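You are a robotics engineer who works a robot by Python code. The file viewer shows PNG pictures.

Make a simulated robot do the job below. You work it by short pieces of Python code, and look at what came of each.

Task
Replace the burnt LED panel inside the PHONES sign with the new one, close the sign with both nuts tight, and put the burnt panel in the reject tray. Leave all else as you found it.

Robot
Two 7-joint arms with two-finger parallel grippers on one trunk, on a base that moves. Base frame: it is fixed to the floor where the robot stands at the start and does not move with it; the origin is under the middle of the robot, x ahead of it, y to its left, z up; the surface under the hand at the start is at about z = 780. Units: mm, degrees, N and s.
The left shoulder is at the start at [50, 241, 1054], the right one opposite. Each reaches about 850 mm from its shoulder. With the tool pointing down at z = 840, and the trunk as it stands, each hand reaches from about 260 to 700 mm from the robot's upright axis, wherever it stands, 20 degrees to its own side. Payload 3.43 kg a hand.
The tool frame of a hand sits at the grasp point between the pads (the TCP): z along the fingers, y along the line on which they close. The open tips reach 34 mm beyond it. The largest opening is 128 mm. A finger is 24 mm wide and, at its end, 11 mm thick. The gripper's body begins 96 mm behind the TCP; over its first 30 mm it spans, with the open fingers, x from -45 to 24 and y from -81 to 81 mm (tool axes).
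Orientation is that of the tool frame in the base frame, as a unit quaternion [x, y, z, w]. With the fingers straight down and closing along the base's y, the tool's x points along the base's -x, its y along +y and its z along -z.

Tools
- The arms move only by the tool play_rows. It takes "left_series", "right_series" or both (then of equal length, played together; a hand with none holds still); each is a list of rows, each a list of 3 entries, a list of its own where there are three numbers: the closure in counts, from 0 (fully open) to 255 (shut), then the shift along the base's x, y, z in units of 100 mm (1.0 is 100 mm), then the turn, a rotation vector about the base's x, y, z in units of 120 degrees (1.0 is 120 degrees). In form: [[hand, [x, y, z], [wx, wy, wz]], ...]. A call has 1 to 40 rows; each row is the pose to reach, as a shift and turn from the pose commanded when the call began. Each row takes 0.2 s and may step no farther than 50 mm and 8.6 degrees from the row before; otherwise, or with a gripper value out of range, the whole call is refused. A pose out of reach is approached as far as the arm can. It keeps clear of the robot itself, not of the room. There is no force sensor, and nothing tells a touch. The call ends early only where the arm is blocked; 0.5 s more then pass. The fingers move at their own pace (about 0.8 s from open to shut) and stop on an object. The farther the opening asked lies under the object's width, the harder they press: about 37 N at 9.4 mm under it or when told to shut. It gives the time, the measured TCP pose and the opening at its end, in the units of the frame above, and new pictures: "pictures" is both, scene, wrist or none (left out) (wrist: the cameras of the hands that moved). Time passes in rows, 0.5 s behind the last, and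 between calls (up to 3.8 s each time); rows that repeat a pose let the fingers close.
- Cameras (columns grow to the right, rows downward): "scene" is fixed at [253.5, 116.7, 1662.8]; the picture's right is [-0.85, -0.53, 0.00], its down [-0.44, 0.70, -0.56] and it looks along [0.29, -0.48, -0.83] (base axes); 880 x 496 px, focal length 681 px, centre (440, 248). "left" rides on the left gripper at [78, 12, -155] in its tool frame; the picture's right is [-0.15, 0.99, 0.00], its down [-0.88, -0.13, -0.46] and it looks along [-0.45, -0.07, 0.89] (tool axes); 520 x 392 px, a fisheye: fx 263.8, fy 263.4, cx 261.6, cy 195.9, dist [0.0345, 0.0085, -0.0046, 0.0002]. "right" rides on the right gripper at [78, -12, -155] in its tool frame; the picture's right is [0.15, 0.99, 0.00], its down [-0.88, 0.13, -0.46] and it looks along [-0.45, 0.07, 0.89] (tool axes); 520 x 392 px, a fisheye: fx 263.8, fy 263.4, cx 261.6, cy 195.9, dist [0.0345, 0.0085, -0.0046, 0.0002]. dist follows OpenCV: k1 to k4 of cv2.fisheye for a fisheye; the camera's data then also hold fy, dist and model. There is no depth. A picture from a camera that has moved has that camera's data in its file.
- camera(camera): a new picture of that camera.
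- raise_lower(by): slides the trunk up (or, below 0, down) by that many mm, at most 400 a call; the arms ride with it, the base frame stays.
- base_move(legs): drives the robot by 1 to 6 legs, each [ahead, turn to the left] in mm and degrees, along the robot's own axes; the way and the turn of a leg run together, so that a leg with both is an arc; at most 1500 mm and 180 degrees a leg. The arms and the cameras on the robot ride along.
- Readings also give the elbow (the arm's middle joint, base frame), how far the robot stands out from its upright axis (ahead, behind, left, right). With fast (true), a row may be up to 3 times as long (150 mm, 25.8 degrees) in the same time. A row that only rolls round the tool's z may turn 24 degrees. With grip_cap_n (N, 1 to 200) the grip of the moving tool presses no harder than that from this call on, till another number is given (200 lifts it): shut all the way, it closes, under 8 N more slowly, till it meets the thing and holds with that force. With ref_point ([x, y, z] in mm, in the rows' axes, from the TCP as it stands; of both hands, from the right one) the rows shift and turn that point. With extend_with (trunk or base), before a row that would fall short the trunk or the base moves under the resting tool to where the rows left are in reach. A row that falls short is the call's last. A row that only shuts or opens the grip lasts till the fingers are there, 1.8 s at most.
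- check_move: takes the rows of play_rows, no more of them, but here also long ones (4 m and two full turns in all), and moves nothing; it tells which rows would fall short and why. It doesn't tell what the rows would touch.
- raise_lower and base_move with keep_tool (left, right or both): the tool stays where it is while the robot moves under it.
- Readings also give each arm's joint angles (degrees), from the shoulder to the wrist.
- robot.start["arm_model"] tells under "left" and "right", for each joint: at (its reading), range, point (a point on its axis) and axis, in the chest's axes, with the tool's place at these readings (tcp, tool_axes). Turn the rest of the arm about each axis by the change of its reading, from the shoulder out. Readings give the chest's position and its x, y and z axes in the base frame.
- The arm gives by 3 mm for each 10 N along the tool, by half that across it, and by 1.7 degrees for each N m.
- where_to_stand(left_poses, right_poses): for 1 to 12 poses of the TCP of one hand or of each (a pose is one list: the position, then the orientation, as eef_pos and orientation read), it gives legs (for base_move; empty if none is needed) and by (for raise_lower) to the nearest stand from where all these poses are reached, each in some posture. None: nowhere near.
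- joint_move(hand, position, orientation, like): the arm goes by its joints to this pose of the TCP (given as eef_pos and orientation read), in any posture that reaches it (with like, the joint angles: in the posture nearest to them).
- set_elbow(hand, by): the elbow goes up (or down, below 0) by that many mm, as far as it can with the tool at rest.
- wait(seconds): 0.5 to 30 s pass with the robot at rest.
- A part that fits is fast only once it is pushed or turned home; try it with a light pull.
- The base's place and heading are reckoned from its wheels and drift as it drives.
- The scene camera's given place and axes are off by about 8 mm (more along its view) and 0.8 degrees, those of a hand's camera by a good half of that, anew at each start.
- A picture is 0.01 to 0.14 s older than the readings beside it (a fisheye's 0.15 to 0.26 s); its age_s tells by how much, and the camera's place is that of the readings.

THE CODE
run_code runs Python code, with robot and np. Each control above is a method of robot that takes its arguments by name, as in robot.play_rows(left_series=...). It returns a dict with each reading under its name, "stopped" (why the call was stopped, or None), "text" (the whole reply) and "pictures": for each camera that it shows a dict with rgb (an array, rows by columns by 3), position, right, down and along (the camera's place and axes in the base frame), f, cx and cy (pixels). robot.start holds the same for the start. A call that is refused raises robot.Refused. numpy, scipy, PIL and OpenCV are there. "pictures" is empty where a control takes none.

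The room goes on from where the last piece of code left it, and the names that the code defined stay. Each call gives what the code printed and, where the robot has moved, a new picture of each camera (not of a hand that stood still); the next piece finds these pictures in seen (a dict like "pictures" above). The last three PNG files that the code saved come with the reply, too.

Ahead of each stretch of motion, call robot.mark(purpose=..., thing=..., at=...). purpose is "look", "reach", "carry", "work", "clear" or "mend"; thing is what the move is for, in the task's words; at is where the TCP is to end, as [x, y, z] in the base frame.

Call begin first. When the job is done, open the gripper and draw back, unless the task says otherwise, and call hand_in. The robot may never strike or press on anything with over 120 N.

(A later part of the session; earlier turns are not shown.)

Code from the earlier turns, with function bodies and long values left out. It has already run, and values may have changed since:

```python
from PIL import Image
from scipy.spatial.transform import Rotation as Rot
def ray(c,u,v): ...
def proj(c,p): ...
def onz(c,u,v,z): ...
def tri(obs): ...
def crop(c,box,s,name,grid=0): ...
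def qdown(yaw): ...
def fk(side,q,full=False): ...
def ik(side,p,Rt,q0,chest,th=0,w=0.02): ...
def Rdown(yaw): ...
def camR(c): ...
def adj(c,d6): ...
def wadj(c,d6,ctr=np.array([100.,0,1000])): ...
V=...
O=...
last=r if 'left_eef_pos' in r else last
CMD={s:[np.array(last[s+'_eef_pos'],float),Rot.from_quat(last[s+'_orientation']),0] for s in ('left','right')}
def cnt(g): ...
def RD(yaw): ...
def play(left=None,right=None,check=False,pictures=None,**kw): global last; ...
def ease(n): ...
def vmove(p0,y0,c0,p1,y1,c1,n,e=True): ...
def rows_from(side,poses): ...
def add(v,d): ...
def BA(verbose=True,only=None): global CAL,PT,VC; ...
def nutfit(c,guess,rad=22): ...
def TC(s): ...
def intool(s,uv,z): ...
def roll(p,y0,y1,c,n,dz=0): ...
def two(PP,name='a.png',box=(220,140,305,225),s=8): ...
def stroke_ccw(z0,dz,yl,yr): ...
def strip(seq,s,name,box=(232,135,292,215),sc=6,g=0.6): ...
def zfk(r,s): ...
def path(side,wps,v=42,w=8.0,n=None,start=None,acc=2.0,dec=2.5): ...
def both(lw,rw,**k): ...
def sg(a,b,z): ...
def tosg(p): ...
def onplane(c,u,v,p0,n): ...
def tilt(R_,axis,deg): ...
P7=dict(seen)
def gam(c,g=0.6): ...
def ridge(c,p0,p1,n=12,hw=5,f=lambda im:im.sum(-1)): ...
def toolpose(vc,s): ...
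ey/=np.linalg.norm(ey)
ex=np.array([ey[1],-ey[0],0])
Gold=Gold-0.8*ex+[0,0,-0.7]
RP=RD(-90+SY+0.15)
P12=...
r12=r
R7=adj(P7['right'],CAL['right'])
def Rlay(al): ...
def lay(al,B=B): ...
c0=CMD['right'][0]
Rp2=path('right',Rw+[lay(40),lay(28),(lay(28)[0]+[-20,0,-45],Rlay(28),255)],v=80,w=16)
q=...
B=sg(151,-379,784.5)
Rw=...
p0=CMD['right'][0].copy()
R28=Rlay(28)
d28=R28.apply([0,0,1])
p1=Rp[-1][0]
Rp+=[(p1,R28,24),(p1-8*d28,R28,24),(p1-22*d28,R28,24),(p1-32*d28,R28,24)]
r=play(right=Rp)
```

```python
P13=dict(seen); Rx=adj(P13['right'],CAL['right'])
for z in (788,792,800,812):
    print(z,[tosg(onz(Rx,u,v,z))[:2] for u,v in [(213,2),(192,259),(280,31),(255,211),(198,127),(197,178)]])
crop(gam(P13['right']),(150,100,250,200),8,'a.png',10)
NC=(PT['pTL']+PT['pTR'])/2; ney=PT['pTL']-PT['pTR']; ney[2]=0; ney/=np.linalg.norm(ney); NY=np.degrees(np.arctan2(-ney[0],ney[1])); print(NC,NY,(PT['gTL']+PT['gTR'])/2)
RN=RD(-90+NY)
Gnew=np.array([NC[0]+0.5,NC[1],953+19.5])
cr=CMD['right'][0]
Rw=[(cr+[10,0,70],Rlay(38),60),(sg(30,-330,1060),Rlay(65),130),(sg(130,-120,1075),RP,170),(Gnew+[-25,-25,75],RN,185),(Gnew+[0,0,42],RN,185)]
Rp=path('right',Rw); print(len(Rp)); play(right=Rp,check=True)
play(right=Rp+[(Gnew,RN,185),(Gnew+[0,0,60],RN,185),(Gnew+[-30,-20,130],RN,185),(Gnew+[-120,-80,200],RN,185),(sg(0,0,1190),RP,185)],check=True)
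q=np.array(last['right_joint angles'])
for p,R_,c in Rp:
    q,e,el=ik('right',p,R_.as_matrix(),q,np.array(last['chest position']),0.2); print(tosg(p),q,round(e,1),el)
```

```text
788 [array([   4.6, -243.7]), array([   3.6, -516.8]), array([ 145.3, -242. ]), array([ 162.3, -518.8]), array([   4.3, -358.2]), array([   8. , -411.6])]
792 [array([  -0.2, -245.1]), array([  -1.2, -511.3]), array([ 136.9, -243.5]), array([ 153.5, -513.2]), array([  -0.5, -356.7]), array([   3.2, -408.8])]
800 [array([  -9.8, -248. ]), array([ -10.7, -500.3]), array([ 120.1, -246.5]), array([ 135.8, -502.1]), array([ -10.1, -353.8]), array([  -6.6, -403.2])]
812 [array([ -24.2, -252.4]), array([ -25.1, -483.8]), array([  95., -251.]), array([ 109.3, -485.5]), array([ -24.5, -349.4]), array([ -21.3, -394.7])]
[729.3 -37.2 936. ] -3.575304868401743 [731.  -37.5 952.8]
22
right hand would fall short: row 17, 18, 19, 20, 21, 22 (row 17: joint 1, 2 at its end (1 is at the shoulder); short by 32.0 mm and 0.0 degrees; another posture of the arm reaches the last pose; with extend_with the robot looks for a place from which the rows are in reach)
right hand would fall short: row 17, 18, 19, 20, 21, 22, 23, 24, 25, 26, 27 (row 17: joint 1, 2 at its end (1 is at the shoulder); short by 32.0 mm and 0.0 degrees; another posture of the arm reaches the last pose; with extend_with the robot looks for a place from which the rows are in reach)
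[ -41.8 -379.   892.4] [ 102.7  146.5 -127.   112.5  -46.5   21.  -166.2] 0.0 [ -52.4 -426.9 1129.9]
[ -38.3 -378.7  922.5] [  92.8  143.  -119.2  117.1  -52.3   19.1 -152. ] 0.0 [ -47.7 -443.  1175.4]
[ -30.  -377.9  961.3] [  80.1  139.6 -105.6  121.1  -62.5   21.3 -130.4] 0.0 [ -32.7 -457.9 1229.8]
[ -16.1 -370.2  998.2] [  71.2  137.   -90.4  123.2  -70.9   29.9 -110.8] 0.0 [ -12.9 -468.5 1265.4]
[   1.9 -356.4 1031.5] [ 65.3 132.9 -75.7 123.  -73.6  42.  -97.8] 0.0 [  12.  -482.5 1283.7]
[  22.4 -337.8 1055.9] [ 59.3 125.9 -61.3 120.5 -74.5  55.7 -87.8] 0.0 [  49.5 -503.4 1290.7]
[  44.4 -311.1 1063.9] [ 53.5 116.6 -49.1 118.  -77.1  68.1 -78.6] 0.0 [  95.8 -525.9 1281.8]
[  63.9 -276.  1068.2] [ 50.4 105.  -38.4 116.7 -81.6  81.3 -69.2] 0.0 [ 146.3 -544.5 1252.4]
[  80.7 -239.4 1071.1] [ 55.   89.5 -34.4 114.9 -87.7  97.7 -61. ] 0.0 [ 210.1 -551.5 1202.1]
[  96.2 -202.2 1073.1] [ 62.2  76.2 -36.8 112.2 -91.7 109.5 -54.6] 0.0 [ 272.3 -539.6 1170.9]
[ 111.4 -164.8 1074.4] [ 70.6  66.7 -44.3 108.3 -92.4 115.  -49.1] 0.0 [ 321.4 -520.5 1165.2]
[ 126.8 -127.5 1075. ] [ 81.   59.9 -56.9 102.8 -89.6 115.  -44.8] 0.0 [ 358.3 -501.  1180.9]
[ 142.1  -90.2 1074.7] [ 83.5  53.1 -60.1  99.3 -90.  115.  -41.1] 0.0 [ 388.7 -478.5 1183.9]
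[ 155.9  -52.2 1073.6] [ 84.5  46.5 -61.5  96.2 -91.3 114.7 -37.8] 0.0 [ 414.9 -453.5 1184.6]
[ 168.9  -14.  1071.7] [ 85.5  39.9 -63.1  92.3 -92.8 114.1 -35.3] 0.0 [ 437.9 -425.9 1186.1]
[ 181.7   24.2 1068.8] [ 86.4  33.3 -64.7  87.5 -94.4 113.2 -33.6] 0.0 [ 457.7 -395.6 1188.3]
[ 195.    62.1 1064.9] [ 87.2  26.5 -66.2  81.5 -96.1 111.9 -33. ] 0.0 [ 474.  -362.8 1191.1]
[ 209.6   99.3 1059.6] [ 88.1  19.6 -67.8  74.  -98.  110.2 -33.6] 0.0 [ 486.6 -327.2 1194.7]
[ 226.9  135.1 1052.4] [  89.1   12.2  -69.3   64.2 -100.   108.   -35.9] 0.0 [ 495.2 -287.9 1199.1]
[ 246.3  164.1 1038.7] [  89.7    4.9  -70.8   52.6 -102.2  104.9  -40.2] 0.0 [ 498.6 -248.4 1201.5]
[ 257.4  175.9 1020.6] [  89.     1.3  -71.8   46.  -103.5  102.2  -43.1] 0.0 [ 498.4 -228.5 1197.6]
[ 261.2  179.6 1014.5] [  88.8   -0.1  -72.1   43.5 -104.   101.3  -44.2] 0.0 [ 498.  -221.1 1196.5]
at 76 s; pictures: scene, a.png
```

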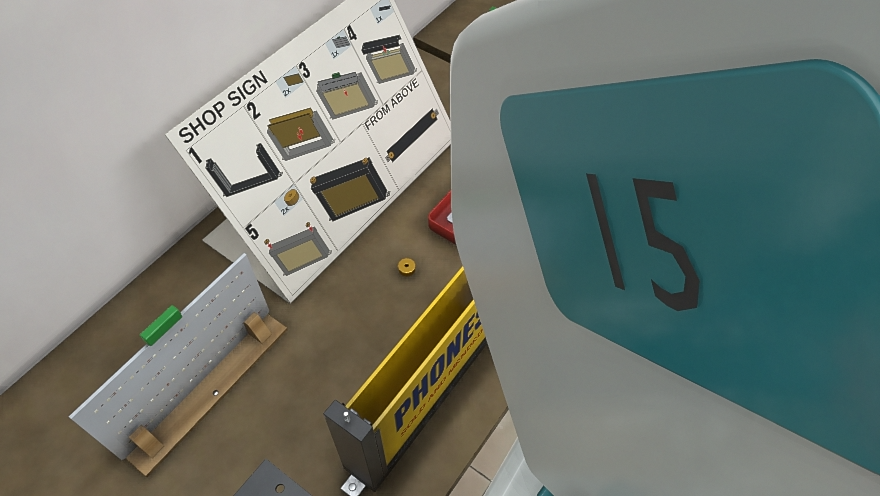

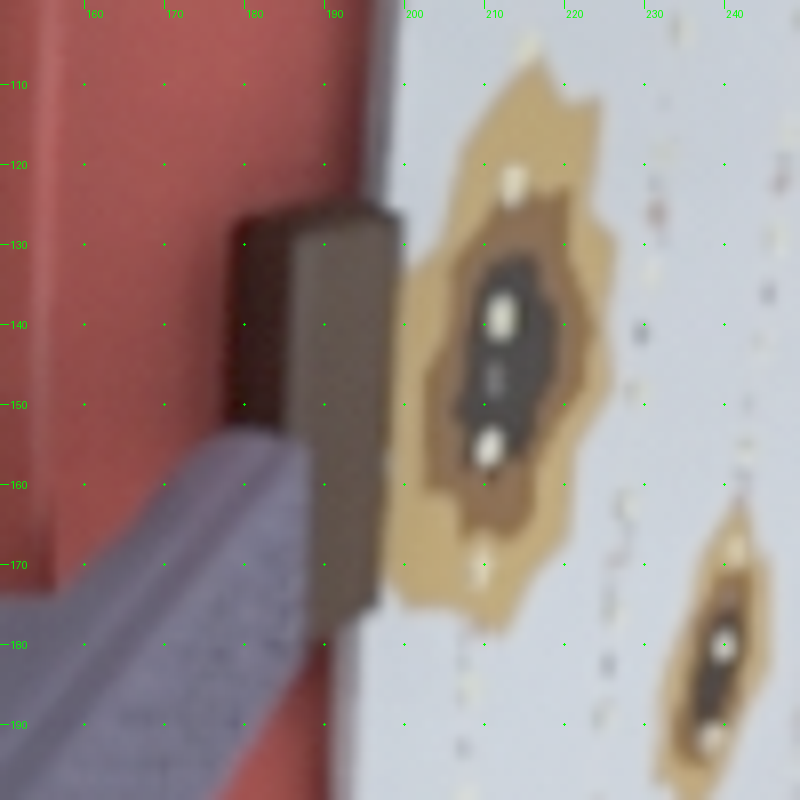

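```python
tail=[(Gnew+[-25,-25,75],RN,185),(Gnew+[0,0,42],RN,185)]
cands={
'A':[(cr+[25,0,50],Rlay(42),60),(sg(50,-379,990),Rlay(72),130),(sg(110,-300,1040),RP,150),(sg(160,-80,1060),RP,170)]+tail,
'B':[(cr+[25,0,45],Rlay(45),60),(sg(60,-379,940),Rlay(80),130),(sg(120,-330,990),RP,150),(sg(160,-80,1050),RP,170)]+tail,
'C':[(cr+[10,0,70],Rlay(34),60),(sg(40,-330,1060),Rlay(50),130),(sg(130,-120,1075),Rlay(70),170)]+tail,
'D':[(cr+[20,0,70],Rlay(42),60),(sg(55,-379,1060),Rlay(70),130),(sg(90,-290,1110),RP,150),(sg(160,-80,1090),RP,170)]+tail,
}
after=[(Gnew,RN,185),(Gnew+[0,0,60],RN,185),(Gnew+[-30,-20,130],RN,185),(Gnew+[-120,-80,200],RN,185),(sg(0,0,1190),RP,185),(sg(0,0,980),RP,185)]
for k,w in cands.items():
    Rp=path('right',w); print(k,len(Rp)); play(right=Rp+after,check=True)
```

```text
A 23
right hand would fall short: row 18, 19, 20, 21, 22, 23, 24, 25, 26, 27, 28 (row 18: joint 1, 2 at its end (1 is at the shoulder); short by 27.0 mm and 0.0 degrees; another posture of the arm reaches the last pose; with extend_with the robot looks for a place from which the rows are in reach)
B 25
right hand would fall short: row 20, 21, 22, 23, 24, 25, 26, 27, 28, 29, 30 (row 20: joint 1, 2 at its end (1 is at the shoulder); short by 32.0 mm and 0.0 degrees; another posture of the arm reaches the last pose; with extend_with the robot looks for a place from which the rows are in reach)
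C 22
right hand would fall short: row 17, 18, 19, 20, 21, 22, 23, 24, 25, 26, 27 (row 17: joint 1, 2 at its end (1 is at the shoulder); short by 12.0 mm and 1.0 degrees; another posture of the arm reaches the last pose; with extend_with the robot looks for a place from which the rows are in reach)
D 23
right hand would fall short: row 18, 19, 20, 21, 22, 23, 24, 25, 26, 27, 28 (row 18: joint 1, 2 at its end (1 is at the shoulder); short by 33.0 mm and 0.0 degrees; another posture of the arm reaches the last pose; with extend_with the robot looks for a place from which the rows are in reach)
at 76 s; pictures: scene
```

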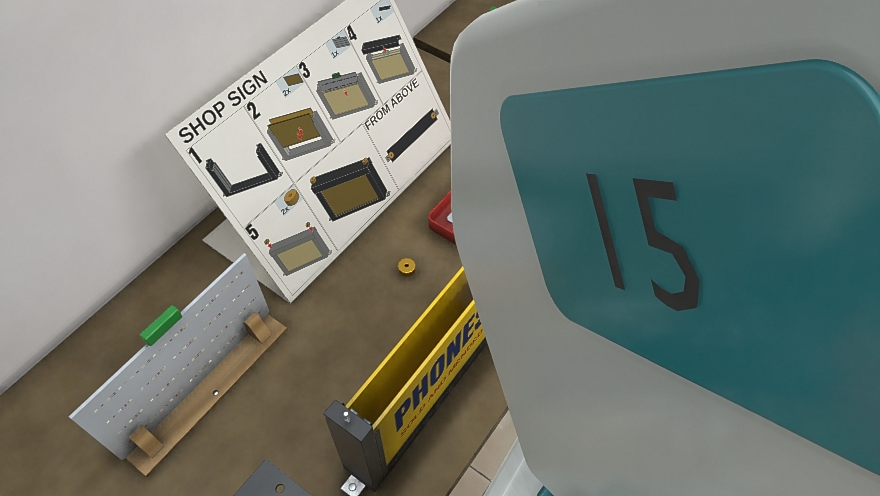

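```python
ch=np.array(last['chest position']); Rc=np.array(last['chest axes']).T
def simj(q0,q1,n=11):
    for t in np.linspace(0,1,n):
        q=q0+(q1-q0)*t; T,A,pts=fk('right',q,True); T=ch+Rc@T; A=Rc@A
        pp=[T+A@np.array(v) for v in [(0,65,34),(0,-65,34),(78,-12,-155)]]
        print(round(t,1),'tcp',tosg(T),'tips',tosg(pp[0]),tosg(pp[1]),'cam',tosg(pp[2]),'elbow',ch+Rc@pts[3])
qT,e,el=ik('right',Gnew+[0,0,50],RN.as_matrix(),np.array([98,-1,-97,42,-80,90,-45.]),ch,0.2); print(qT,e)
pm=cr+[15,0,100]
qM,e,el=ik('right',pm,Rlay(40).as_matrix(),np.array(last['right_joint angles']),ch,0.2); print(qM,e)
simj(qM,qT)
print('board top',[tosg(tri([(VC['S'],167,134),(VC['L1'],31,287)])[0])],tri([(VC['S'],167,134),(VC['L1'],182,283)]))
print(proj(VC['S'],[800,-205,1080]),onplane(VC['S'],167,134,PT['bdL'],ey))
```

```text
[ 99.    0.6 -96.6  43.  -79.1  92.2 -44.2] 0.0004924300526273736
[  83.4  141.2 -101.8  122.   -68.    27.3 -123.7] 0.012205245234648799
0.0 tcp [ -31.4 -380.3  982.4] tips [  36.5 -380.6 1010.3] [ -47.1 -380.3  910.8] cam [-157.4 -301.4 1072.7] elbow [ -42.9 -450.7 1219. ]
0.1 tcp [  23.1 -367.4  961.8] tips [  93.2 -365.5  983.4] [   0.6 -361.4  892.3] cam [ -98.4 -307.7 1071. ] elbow [  14.  -500.4 1207.9]
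0.2 tcp [  79.9 -344.2  947.5] tips [ 151.7 -339.6  961.9] [  49.8 -334.5  881.4] cam [ -32.3 -300.4 1073. ] elbow [  81.6 -534.5 1199.4]
0.3 tcp [ 136.3 -309.8  939.9] tips [ 209.  -302.4  946.6] [  98.7 -298.5  878. ] cam [  36.9 -277.4 1078.9] elbow [ 155.8 -551.2 1194.3]
0.4 tcp [ 189.2 -263.9  938.9] tips [ 261.9 -254.1  937.8] [ 144.6 -252.6  881.7] cam [ 104.6 -237.7 1088.6] elbow [ 231.9 -549.3 1193.2]
0.5 tcp [ 235.2 -206.8  944.1] tips [ 307.1 -195.4  935.3] [ 184.6 -196.8  891.9] cam [ 166.3 -181.7 1101.8] elbow [ 305.3 -529.  1196.3]
0.6 tcp [ 270.9 -139.8  954.6] tips [ 341.5 -128.   938.7] [ 215.4 -131.7  907.3] cam [ 217.2 -110.7 1117.5] elbow [ 371.3 -491.5 1202.9]
0.7 tcp [293.4 -64.9 969.3] tips [362.4 -54.2 947. ] [234.1 -59.1 926.5] cam [ 253.5  -27.7 1134.5] elbow [ 426.  -439.  1212.3]
0.8 tcp [300.2  15.  986.7] tips [367.6  23.3 959. ] [238.1  18.7 947.7] cam [ 272.1   63.7 1151.3] elbow [ 465.9 -374.8 1223.2]
0.9 tcp [ 289.6   96.4 1005. ] tips [355.6 100.9 973.3] [225.7  98.3 969. ] cam [ 271.1  159.  1166.2] elbow [ 488.7 -302.5 1234. ]
1.0 tcp [ 261.2  175.4 1022.4] tips [326.2 175.  988.4] [196.2 175.8 988.5] cam [ 249.7  253.5 1177.4] elbow [ 493.1 -226.7 1243.2]
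board top [array([  64.6,  156.8, 1347. ])] (array([1223.2, -422.9,  645.9]), [11.0, 11.0])
[183.8 133.5] [ 843.4 -208.9 1051.7]
at 76 s; pictures: none, as the robot has not moved
```

```python
pT=sg(70,-230,1100)
qT,e,el=ik('right',pT,RP.as_matrix(),np.array([112,75,-90,115,-72,106,-55.]),ch,0.2); print(qT,e,el)
simj(np.array(last['right_joint angles']),qT)
print(); simj(qM,qT)
```

```text
[113.5  80.2 -90.3 105.2 -79.7 110.9 -59.4] 0.0012367604321435778 [ 255.7 -543.5 1225.6]
0.0 tcp [ -41.1 -379.8  884.8] tips [  19.4 -379.7  926.2] [ -41.7 -379.8  811.5] cam [-183.8 -302.1  947.1] elbow [ -52.5 -423.9 1116.4]
0.1 tcp [  -6.2 -351.3  909.6] tips [  55.1 -346.1  949.7] [  -9.1 -344.1  836.7] cam [-156.6 -302.5  982.1] elbow [ -29.4 -452.5 1121. ]
0.2 tcp [  18.7 -322.1  931.1] tips [  81.6 -311.6  967.3] [   9.1 -309.9  859.4] cam [-130.8 -300.2 1017.3] elbow [  -3.4 -478.1 1127.1]
0.3 tcp [  35.  -295.4  949.6] tips [ 100.  -279.3  979.4] [  16.1 -281.1  880.2] cam [-105.3 -295.1 1052.4] elbow [  25.  -500.3 1134.8]
0.4 tcp [  44.8 -273.2  966.2] tips [ 111.7 -251.9  987.4] [  15.5 -259.8  900.4] cam [ -79.6 -286.4 1087. ] elbow [  55.4 -518.9 1144.1]
0.5 tcp [  50.4 -256.7  982.4] tips [ 118.5 -231.4  993. ] [  11.  -246.3  921.4] cam [ -53.8 -273.5 1120.6] elbow [  87.3 -533.5 1154.8]
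0.6 tcp [  53.9 -245.7  999.5] tips [ 122.1 -218.8  998.5] [   5.7 -239.4  944.6] cam [ -28.5 -256.1 1152.3] elbow [ 120.2 -544.1 1166.9]
0.7 tcp [  56.7 -239.4 1019. ] tips [ 124.5 -214.1 1006.4] [   1.6 -237.   970.7] cam [  -4.2 -234.5 1181.8] elbow [ 153.6 -550.5 1180.2]
0.8 tcp [  59.9 -236.3 1041.8] tips [ 126.7 -216.3 1019.1] [  -0.3 -236.5  999.9] cam [  18.2 -209.6 1208.6] elbow [ 186.9 -552.7 1194.6]
0.9 tcp [  63.4 -234.7 1068.8] tips [ 129.3 -223.5 1038.5] [   0.  -235.6 1032. ] cam [  38.2 -182.6 1232.8] elbow [ 219.9 -550.6 1209.8]
1.0 tcp [  67.1 -232.9 1100. ] tips [ 132.1 -233.2 1066. ] [   2.1 -232.6 1066.1] cam [  55.4 -154.8 1255. ] elbow [ 251.8 -544.3 1225.7]

0.0 tcp [ -31.4 -380.3  982.4] tips [  36.5 -380.6 1010.3] [ -47.1 -380.3  910.8] cam [-157.4 -301.4 1072.7] elbow [ -42.9 -450.7 1219. ]
0.1 tcp [  -8.1 -352.5  975.8] tips [  61.5 -350.5  998.8] [ -29.2 -346.6  905.8] cam [-131.8 -292.4 1082.3] elbow [ -20.2 -474.  1205.9]
0.2 tcp [  10.7 -326.7  973.7] tips [  81.9 -321.9  990.8] [ -16.8 -317.   906.4] cam [-106.4 -282.9 1094.6] elbow [   5.5 -494.7 1195.3]
0.3 tcp [  25.7 -303.8  975.6] tips [  97.8 -296.1  986.2] [  -8.7 -292.3  911.8] cam [ -81.2 -272.4 1109.2] elbow [  33.7 -512.6 1187.5]
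0.4 tcp [  37.4 -284.3  981.4] tips [ 109.9 -273.9  985. ] [  -3.7 -272.9  921.7] cam [ -56.6 -260.5 1125.9] elbow [  63.9 -527.3 1182.8]
0.5 tcp [  46.5 -268.5  991.1] tips [ 118.7 -256.   987.2] [  -0.8 -258.4  935.9] cam [ -32.8 -247.  1144.4] elbow [  95.5 -538.8 1181.4]
0.6 tcp [  53.6 -256.3 1004.7] tips [ 124.8 -242.9  993.3] [   0.9 -248.3  954.2] cam [ -10.5 -231.7 1164.5] elbow [ 127.9 -546.9 1183.5]
0.7 tcp [  59.1 -247.3 1022.2] tips [ 128.9 -234.6 1003.7] [   2.  -241.7  976.5] cam [   9.9 -214.6 1185.8] elbow [ 160.3 -551.5 1189.1]
0.8 tcp [  63.2 -240.9 1043.9] tips [ 131.4 -230.7 1018.9] [   2.6 -237.6 1002.7] cam [  28.  -195.9 1208.2] elbow [ 192.2 -552.6 1198.1]
0.9 tcp [  65.9 -236.3 1069.9] tips [ 132.5 -230.5 1039.6] [   2.7 -234.9 1032.7] cam [  43.3 -175.8 1231.3] elbow [ 222.9 -550.2 1210.4]
1.0 tcp [  67.1 -232.9 1100. ] tips [ 132.1 -233.2 1066. ] [   2.1 -232.6 1066.1] cam [  55.4 -154.8 1255. ] elbow [ 251.8 -544.3 1225.7]
at 76 s; pictures: none, as the robot has not moved
```

```python
q0=np.array(last['right_joint angles'])
def jposes(q0,q1,ts):
    out=[]
    for t in ts:
        T,A=fk('right',q0+(q1-q0)*t); out.append((ch+Rc@T,Rot.from_matrix(Rc@A)))
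    return out
for pT,like in [(sg(110,-190,1075),[105,65,-90,105,-80,105,-55.]),(sg(70,-230,1100),[112,75,-90,115,-72,106,-55.])]:
    qT,e,el=ik('right',pT,RP.as_matrix(),np.array(like),ch,0.2)
    w=[(p,R_,c) for (p,R_),c in zip(jposes(q0,qT,[.15,.35,.55,.75]),[24,60,100,140])]+[(pT,RP,160),(sg(170,-30,1075),RP,175)]+tail
    Rp=path('right',w); print(len(Rp)); play(right=Rp+after,check=True)
```

```text
24
every row is in reach
26
every row is in reach
at 76 s; pictures: scene
```

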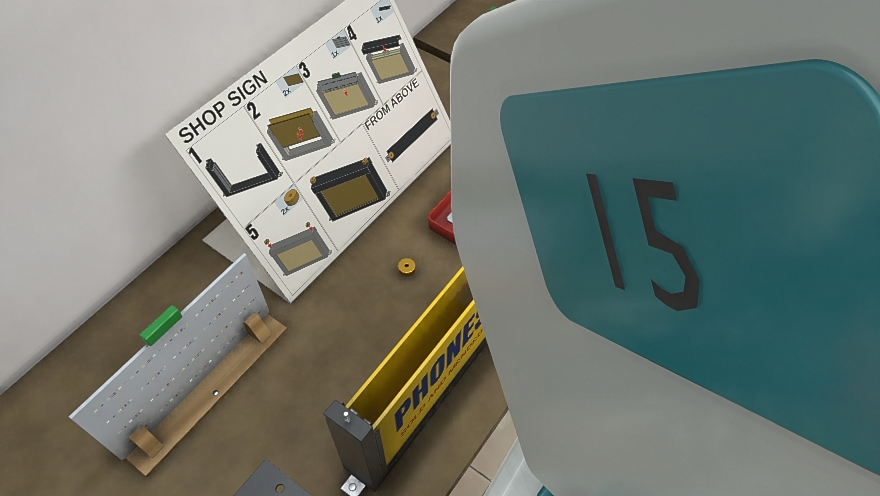

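```python
print('wall',onz(VC['S'],0,392,780),onz(VC['S'],215,208,780))
robot.mark(purpose="reach",thing="new LED panel",at=Gnew.tolist())
r=play(right=Rp); print(r['right_elbow'],zfk(r,'right'))
```

```text
wall [950.1 119.8 780. ] [ 921.9 -273.9  780. ]
right t 82.3 pos [732.4, -35.9, 1015.2] err [2.6 1.3 0.7] rot err [0.08, 0.08, 0.25] gap 35.9 q [94.2, -0.3, -85.6, 41.4, -90.5, 95.9, -45.0]
[496.6, -221.2, 1218.7] [ 731.8  -38.  1015.1]
at 82 s; pictures: scene, right
```

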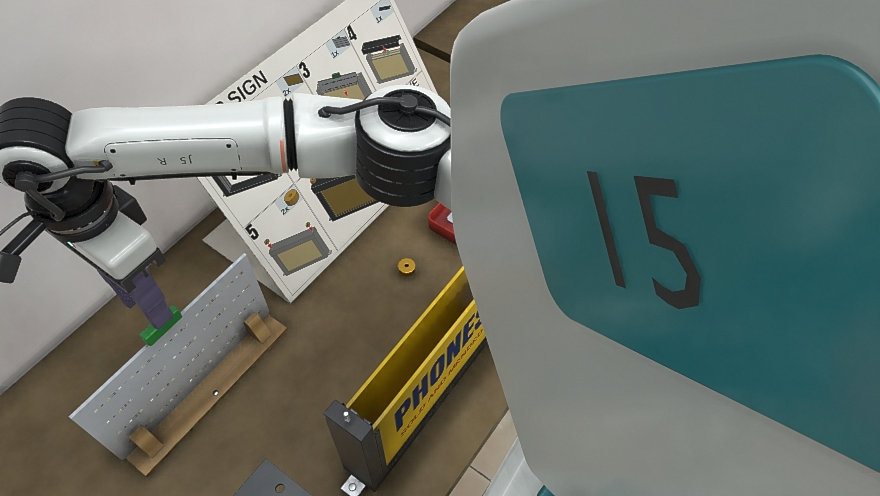

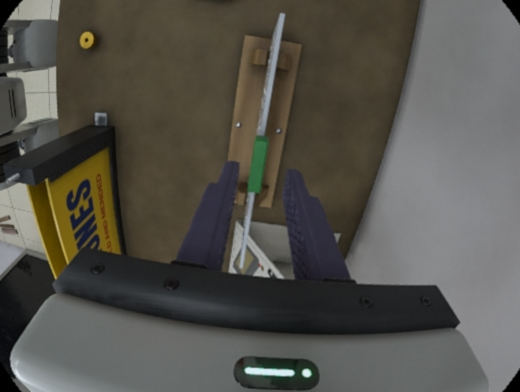

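```python
P14=dict(seen); r14=last
crop(gam(P14['right'],.8),(230,0,310,110),11,'a.png',10)
crop(gam(P14['right'],.8),(215,120,305,280),8,'b.png',10)
```

```text
at 82 s; pictures: a.png, b.png
```

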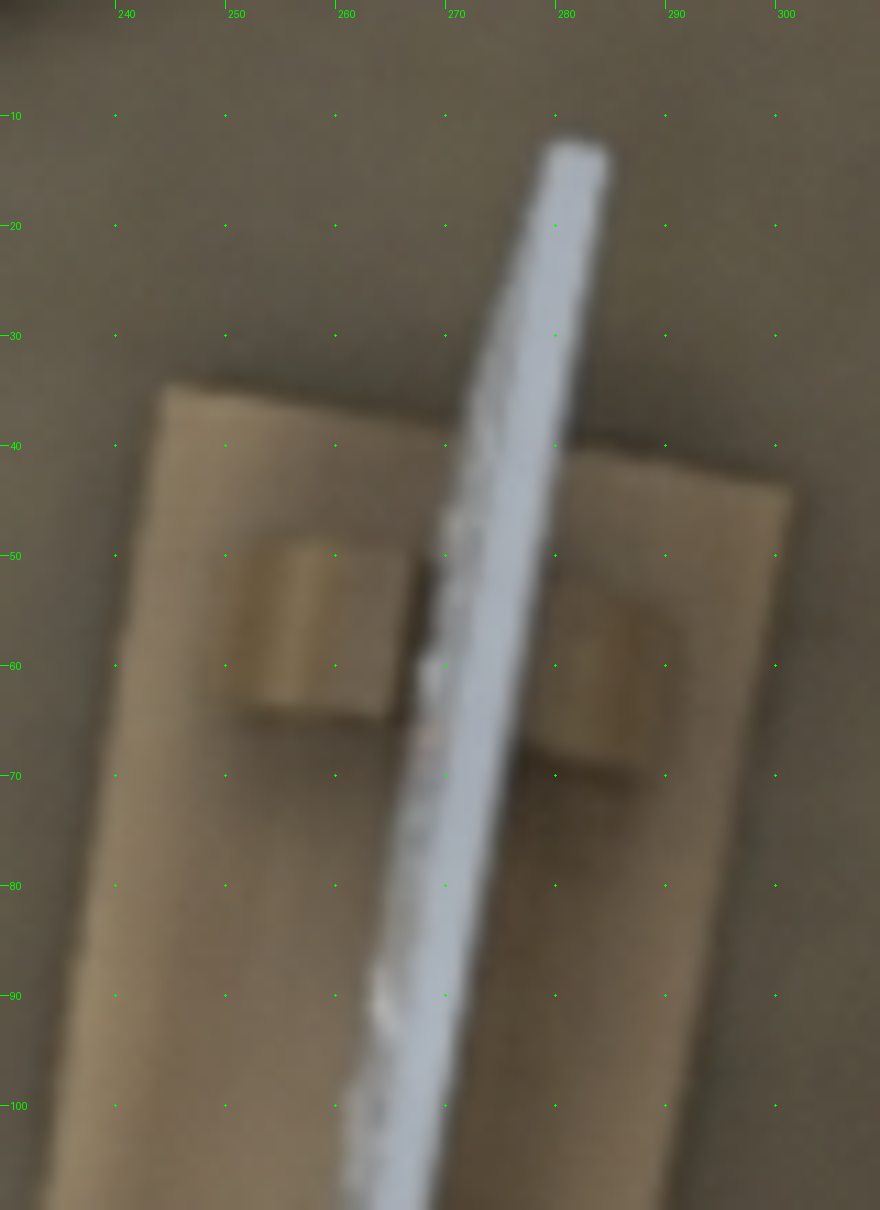

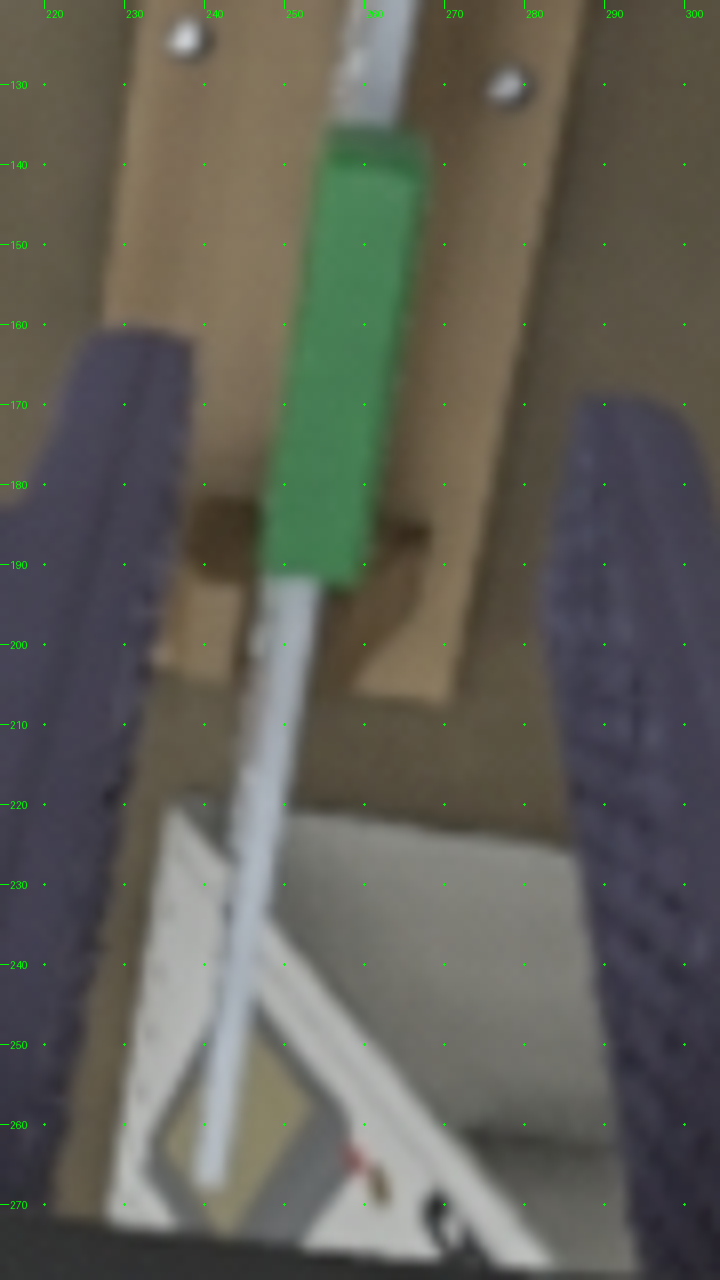

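```python
V['R14']=('right',P14['right'],2)
add('R14',{'pTL':(282.2,12.5),'pTR':(240.6,268.3),'gTL':(261.3,140.5),'gTR':(253,192),'stL':(244.3,34.3),'stS':(237.7,124.3),'footL':(100.3,119)})
del O['footL']['R14']
BA(only=['nutL','nutR','stR','stL','stS','pTL','pTR','gTL','gTR','pBL'])
p,Rw=toolpose(VC['R14'],'right'); print('tool',p,p-CMD['right'][0],(Rw*CMD['right'][1].inv()).as_rotvec(degrees=True).round(2).tolist())
for n in ['pTL','pTR','gTL','gTR','pBL']: print(n,Rw.inv().apply(PT[n]-p))
print(np.linalg.norm(PT['pTL']-PT['pTR']))
T=TC('right')
for z in (76,78,80,82): print(z,onz(T,282.2,12.5,z),onz(T,240.6,268.3,z),onz(T,261.3,140.5,z-18),onz(T,253,192,z-18),onz(T,272,36,z+150))
print('nutL on table',onz(VC['R14'],87,40,796))
```

```text
{'scene': [4.11, -1.04, 3.84, 0.47, 0.04, -0.43], 'left': [-0.26, -1.03, -3.97, -0.82, 0.12, -0.06], 'right': [-1.08, -1.53, -0.57, 0.31, 0.32, -0.28]} [  0.    0.6   0.4  -0.   -0.   -0.4 -11.3   1.   -0.3   0.   -0.1  -0.2] 68.80260784023957
nutL [467.  -55.4 990.4] [0.4 0.4 0.9] {'S': 0.2, 'L0': 0.2, 'R0': 0.3, 'L1': 0.3, 'R1': 0.2, 'L2': 0.3, 'R2': 0.4, 'L3': 0.1}
nutR [ 448.5 -344.5  990.7] [0.5 0.5 0.9] {'S': 0.1, 'L0': 0.3, 'L1': 0.2, 'R1': 0.2, 'R2': 0.1, 'R3': 0.3}
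stL [697.7  94.8 785.7] [0.9 0.7 1.5] {'S': 0.2, 'L0': 0.3, 'L1': 0.1, 'R1': 0.3, 'L2': 0.2, 'L10': 0.4, 'R14': 0.4}
stR [ 681.2 -164.2  785.7] [0.9 0.7 1.5] {'S': 0.5, 'L0': 0.7, 'L1': 0.3, 'R1': 0.3, 'L2': 0.2, 'R10': 0.4, 'L10': 0.2}
stS [698.7 -35.4 786.8] [0.9 0.7 1.7] {'S': 0.2, 'L0': 0.4, 'L1': 0.1, 'L2': 0.0, 'R10': 0.1, 'L10': 0.2, 'R14': 0.2}
pTL [737.8  97.  936.5] [0.8 0.6 1.2] {'S': 0.5, 'L1': 0.3, 'L2': 0.2, 'L10': 0.0, 'R14': 0.2}
pTR [ 721.  -171.9  936.5] [0.7 0.7 1.2] {'S': 0.9, 'L1': 0.3, 'R1': 0.4, 'R10': 0.4, 'R14': 0.6}
pBL [736.5  96.8 789.2] [2.  0.8 3.3] {'S': 0.1, 'L0': 0.2, 'L1': 0.7, 'L10': 0.1}
gTL [731.2 -13.  954.6] [0.7 0.6 1.1] {'S': 0.7, 'L1': 0.4, 'L2': 0.2, 'R10': 0.5, 'L10': 0.9, 'R14': 0.5}
gTR [728.  -61.9 954.7] [0.7 0.6 1.1] {'S': 0.7, 'L1': 0.5, 'L2': 0.7, 'R10': 0.2, 'L10': 0.2, 'R14': 0.1}
tool [ 733.2  -36.8 1016.6] [3.4 0.4 2.1] [0.1, -0.02, 0.2]
pTL [133.7  -3.4  80.3]
pTR [-135.7   -4.3   79.9]
gTL [23.5 -3.5 62. ]
gTR [-25.4  -3.8  61.8]
pBL [133.2  -4.7 227.6]
269.364692092376
76 [132.9  -3.5  76. ] [-132.9   -4.    76. ] [24.3 -3.9 58. ] [-23.7  -4.   58. ] [132.1  -5.4 226. ]
78 [133.3  -3.4  78. ] [-134.8   -3.9   78. ] [23.8 -3.9 60. ] [-24.6  -3.9  60. ] [132.3  -5.3 228. ]
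80 [133.8  -3.3  80. ] [-136.6   -3.9   80. ] [23.3 -3.8 62. ] [-25.6  -3.9  62. ] [132.6  -5.3 230. ]
82 [134.2  -3.2  82. ] [-138.4   -3.8   82. ] [22.8 -3.7 64. ] [-26.6  -3.8  64. ] [132.9  -5.2 232. ]
nutL on table [458.5  92.5 796. ]
at 82 s; pictures: none, as the robot has not moved
```

```python
Gn=CMD['right'][0]-3.3*ex-0.8*ey+[0,0,-43]
RN2=RD(-90+NY-0.15)
Rp=path('right',[(Gn+[0,0,22],RN2,195),(Gn,RN2,198)],v=20)
Rp+=[(Gn,RN2,255)]
r=play(right=Rp,pictures='wrist'); P15=r['pictures']
robot.mark(purpose="carry",thing="new LED panel to the sign",at=(Gold+[0,0,182]).tolist())
Rt=dict(TC('right'),rgb=P15['right']['rgb'])
print([onz(Rt,u,v,37)[:2] for u,v in ridge(Rt,(290.5,6),(289,16),2,6)])
for nm,PP in (('old',P12),('new',P15)):
    print(nm,PP['right']['rgb'][0:6,289:294].sum(-1).mean(1))
W=Image.new('RGB',(1200,1250))
for i,PP in enumerate((P12,P15)):
    W.paste(Image.fromarray(gam(PP['right'],.7)['rgb']).crop((210,0,330,250)).resize((600,1250),Image.BICUBIC),(600*i,0))
W.save('a.png')
```

```text
right t 84.4 pos [728.4, -37.9, 971.7] err [ 2.  -0.1  0.2] rot err [-0.08, -0.08, -0.08] gap 11.4 q [90.1, 1.3, -87.1, 45.2, -92.0, 92.0, -42.5]
[array([129.6,  -1.3]), array([122.2,  -1.5])]
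old [321.8 492.  543.4 546.  547.  549.4]
new [450.  466.4 462.2 453.6 440.4 432.6]
at 84 s; pictures: scene, right, a.png
```

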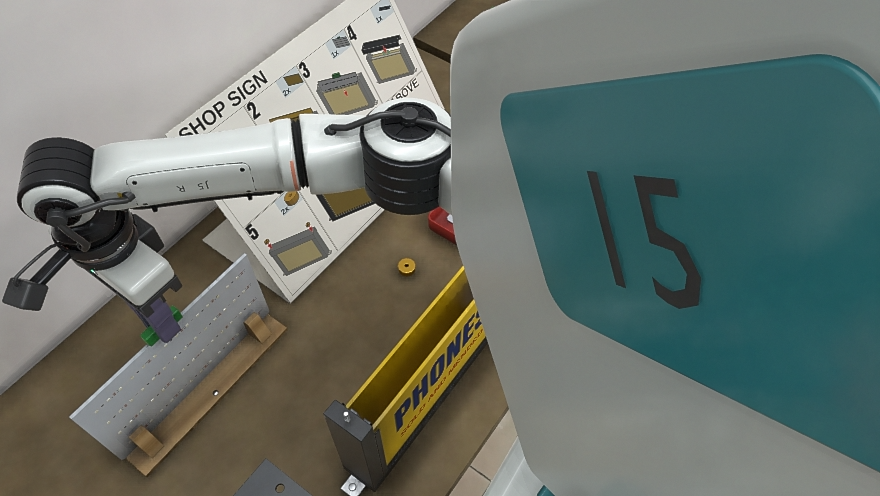

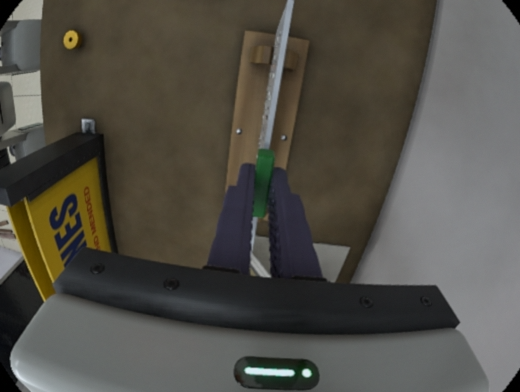

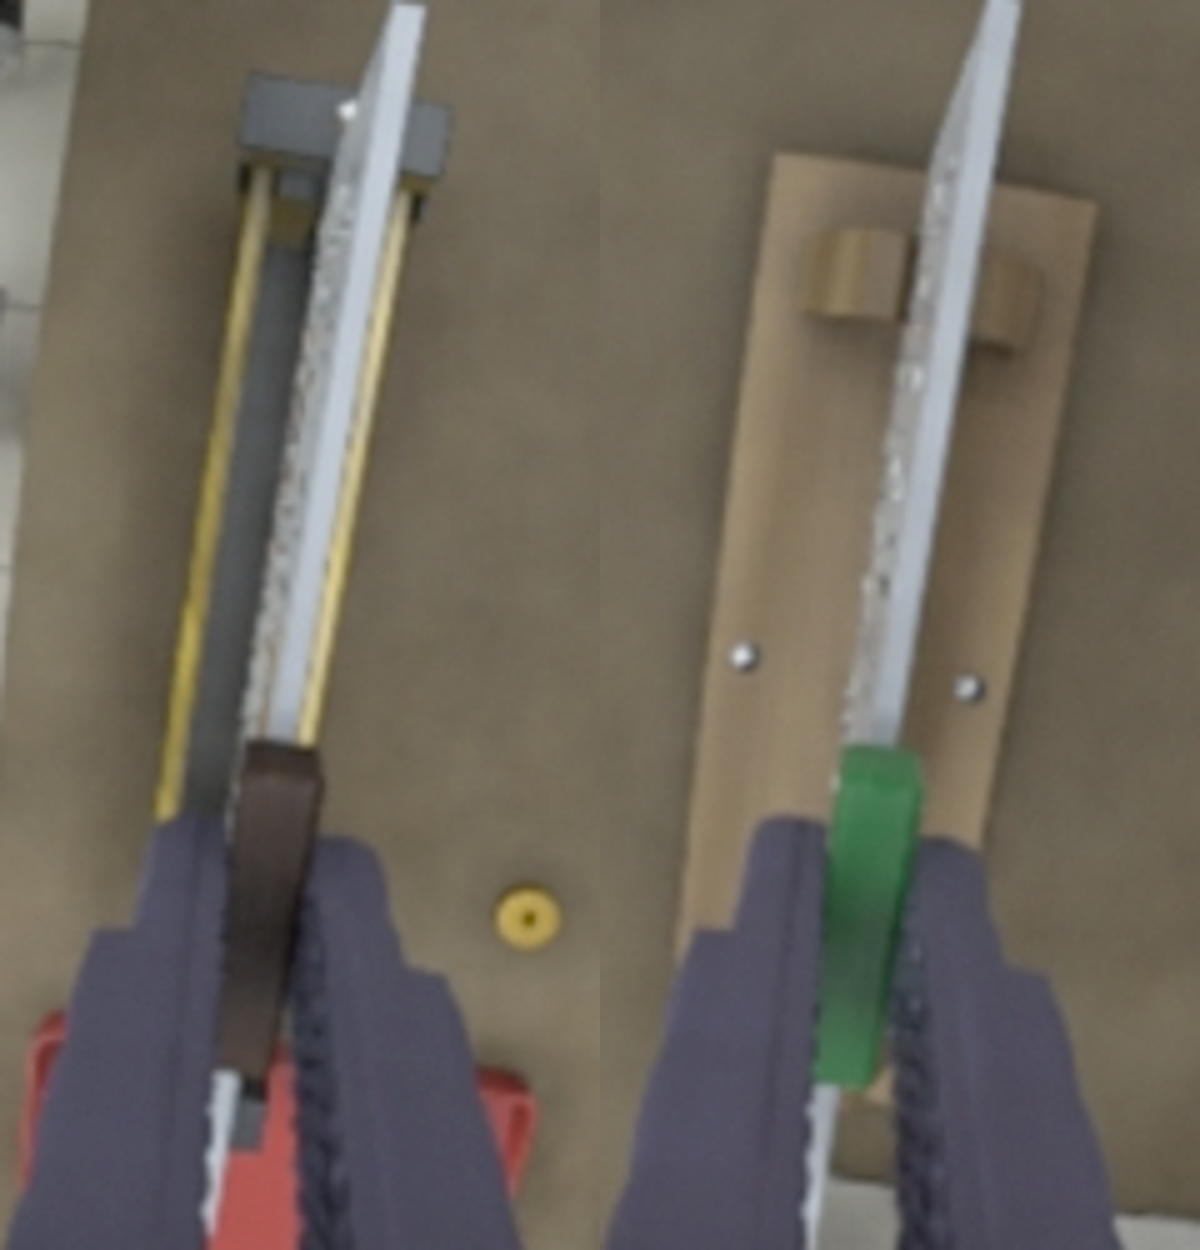

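```python
pre=Gold+[0,0,182]
Rw=[(Gn+[0,0,35],RN2,255),(Gn+[0,0,70],RN2,255),(sg(225,150,1125),RP,255),(sg(130,70,1185),RP,255),(sg(35,10,1190),RP,255),(pre+[0,0,18],RP,255),(pre,RP,255)]
Rp=path('right',Rw,v=36,acc=3,dec=4)
for p,R_,c in Rp: print(tosg(p))
r=play(right=Rp,check=True)
if 'every row' in r['text']:
    r=play(right=Rp); r16=r; print(r['right_elbow'],zfk(r,'right'), r12['right_eef_pos'],r12['right_joint angles'])
```

```text
[257.9 178.8 977.4]
[257.9 178.8 995. ]
[ 257.9  178.8 1024.4]
[ 255.9  177.1 1059.5]
[ 245.   167.4 1091.5]
[ 228.9  153.4 1119.6]
[ 209.1  135.9 1142.8]
[ 186.6  116.1 1161.3]
[ 162.1   95.1 1175.6]
[ 135.3   73.9 1184.3]
[ 107.    53.1 1187.1]
[  78.2   32.8 1188.9]
[  47.6   15.4 1189.9]
[  18.7    4.8 1188.8]
[  -0.6   -0.5 1181.9]
[  -0.6   -0.5 1168.7]
[  -0.6   -0.5 1164.3]
every row is in reach
right t 88.2 pos [458.6, -200.4, 1165.9] err [1.5 0.  1.6] rot err [-0.08, -0.08, 0.15] gap 11.4 q [128.8, 51.1, -92.1, 119.4, -54.7, 102.0, -15.3]
[350.8, -473.6, 1329.8] [ 458.7 -200.2 1165.2] [458.7, -200.5, 1166.7] [119.1, 50.8, -80.8, 119.3, -57.1, 107.0, -11.7]
at 88 s; pictures: scene, right
```

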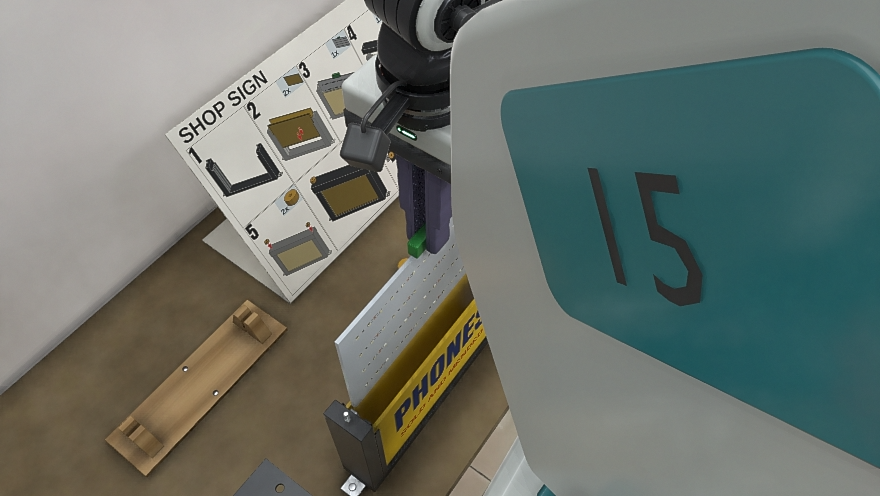

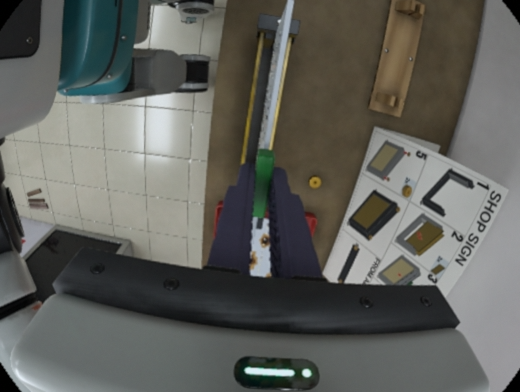

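```python
P16=dict(seen)
def pair(A,B,k,box,s,name,g=.7,grid=10):
    crop(gam(A[k],g),box,s,'t1.png',grid); crop(gam(B[k],g),box,s,'t2.png',grid)
    a,b=Image.open('t1.png').copy(),Image.open('t2.png').copy()
    import os; os.remove('t1.png'); os.remove('t2.png')
    W=Image.new('RGB',(a.width*2,a.height)); W.paste(a,(0,0)); W.paste(b,(a.width,0)); W.save(name)
pair(P12,P16,'right',(252,0,304,70),13,'a.png')
pair(P12,P16,'scene',(325,330,381,430),12,'b.png')
pair(P12,P16,'right',(235,140,285,275),9,'c.png')
```

```text
at 88 s; pictures: a.png, b.png, c.png
```

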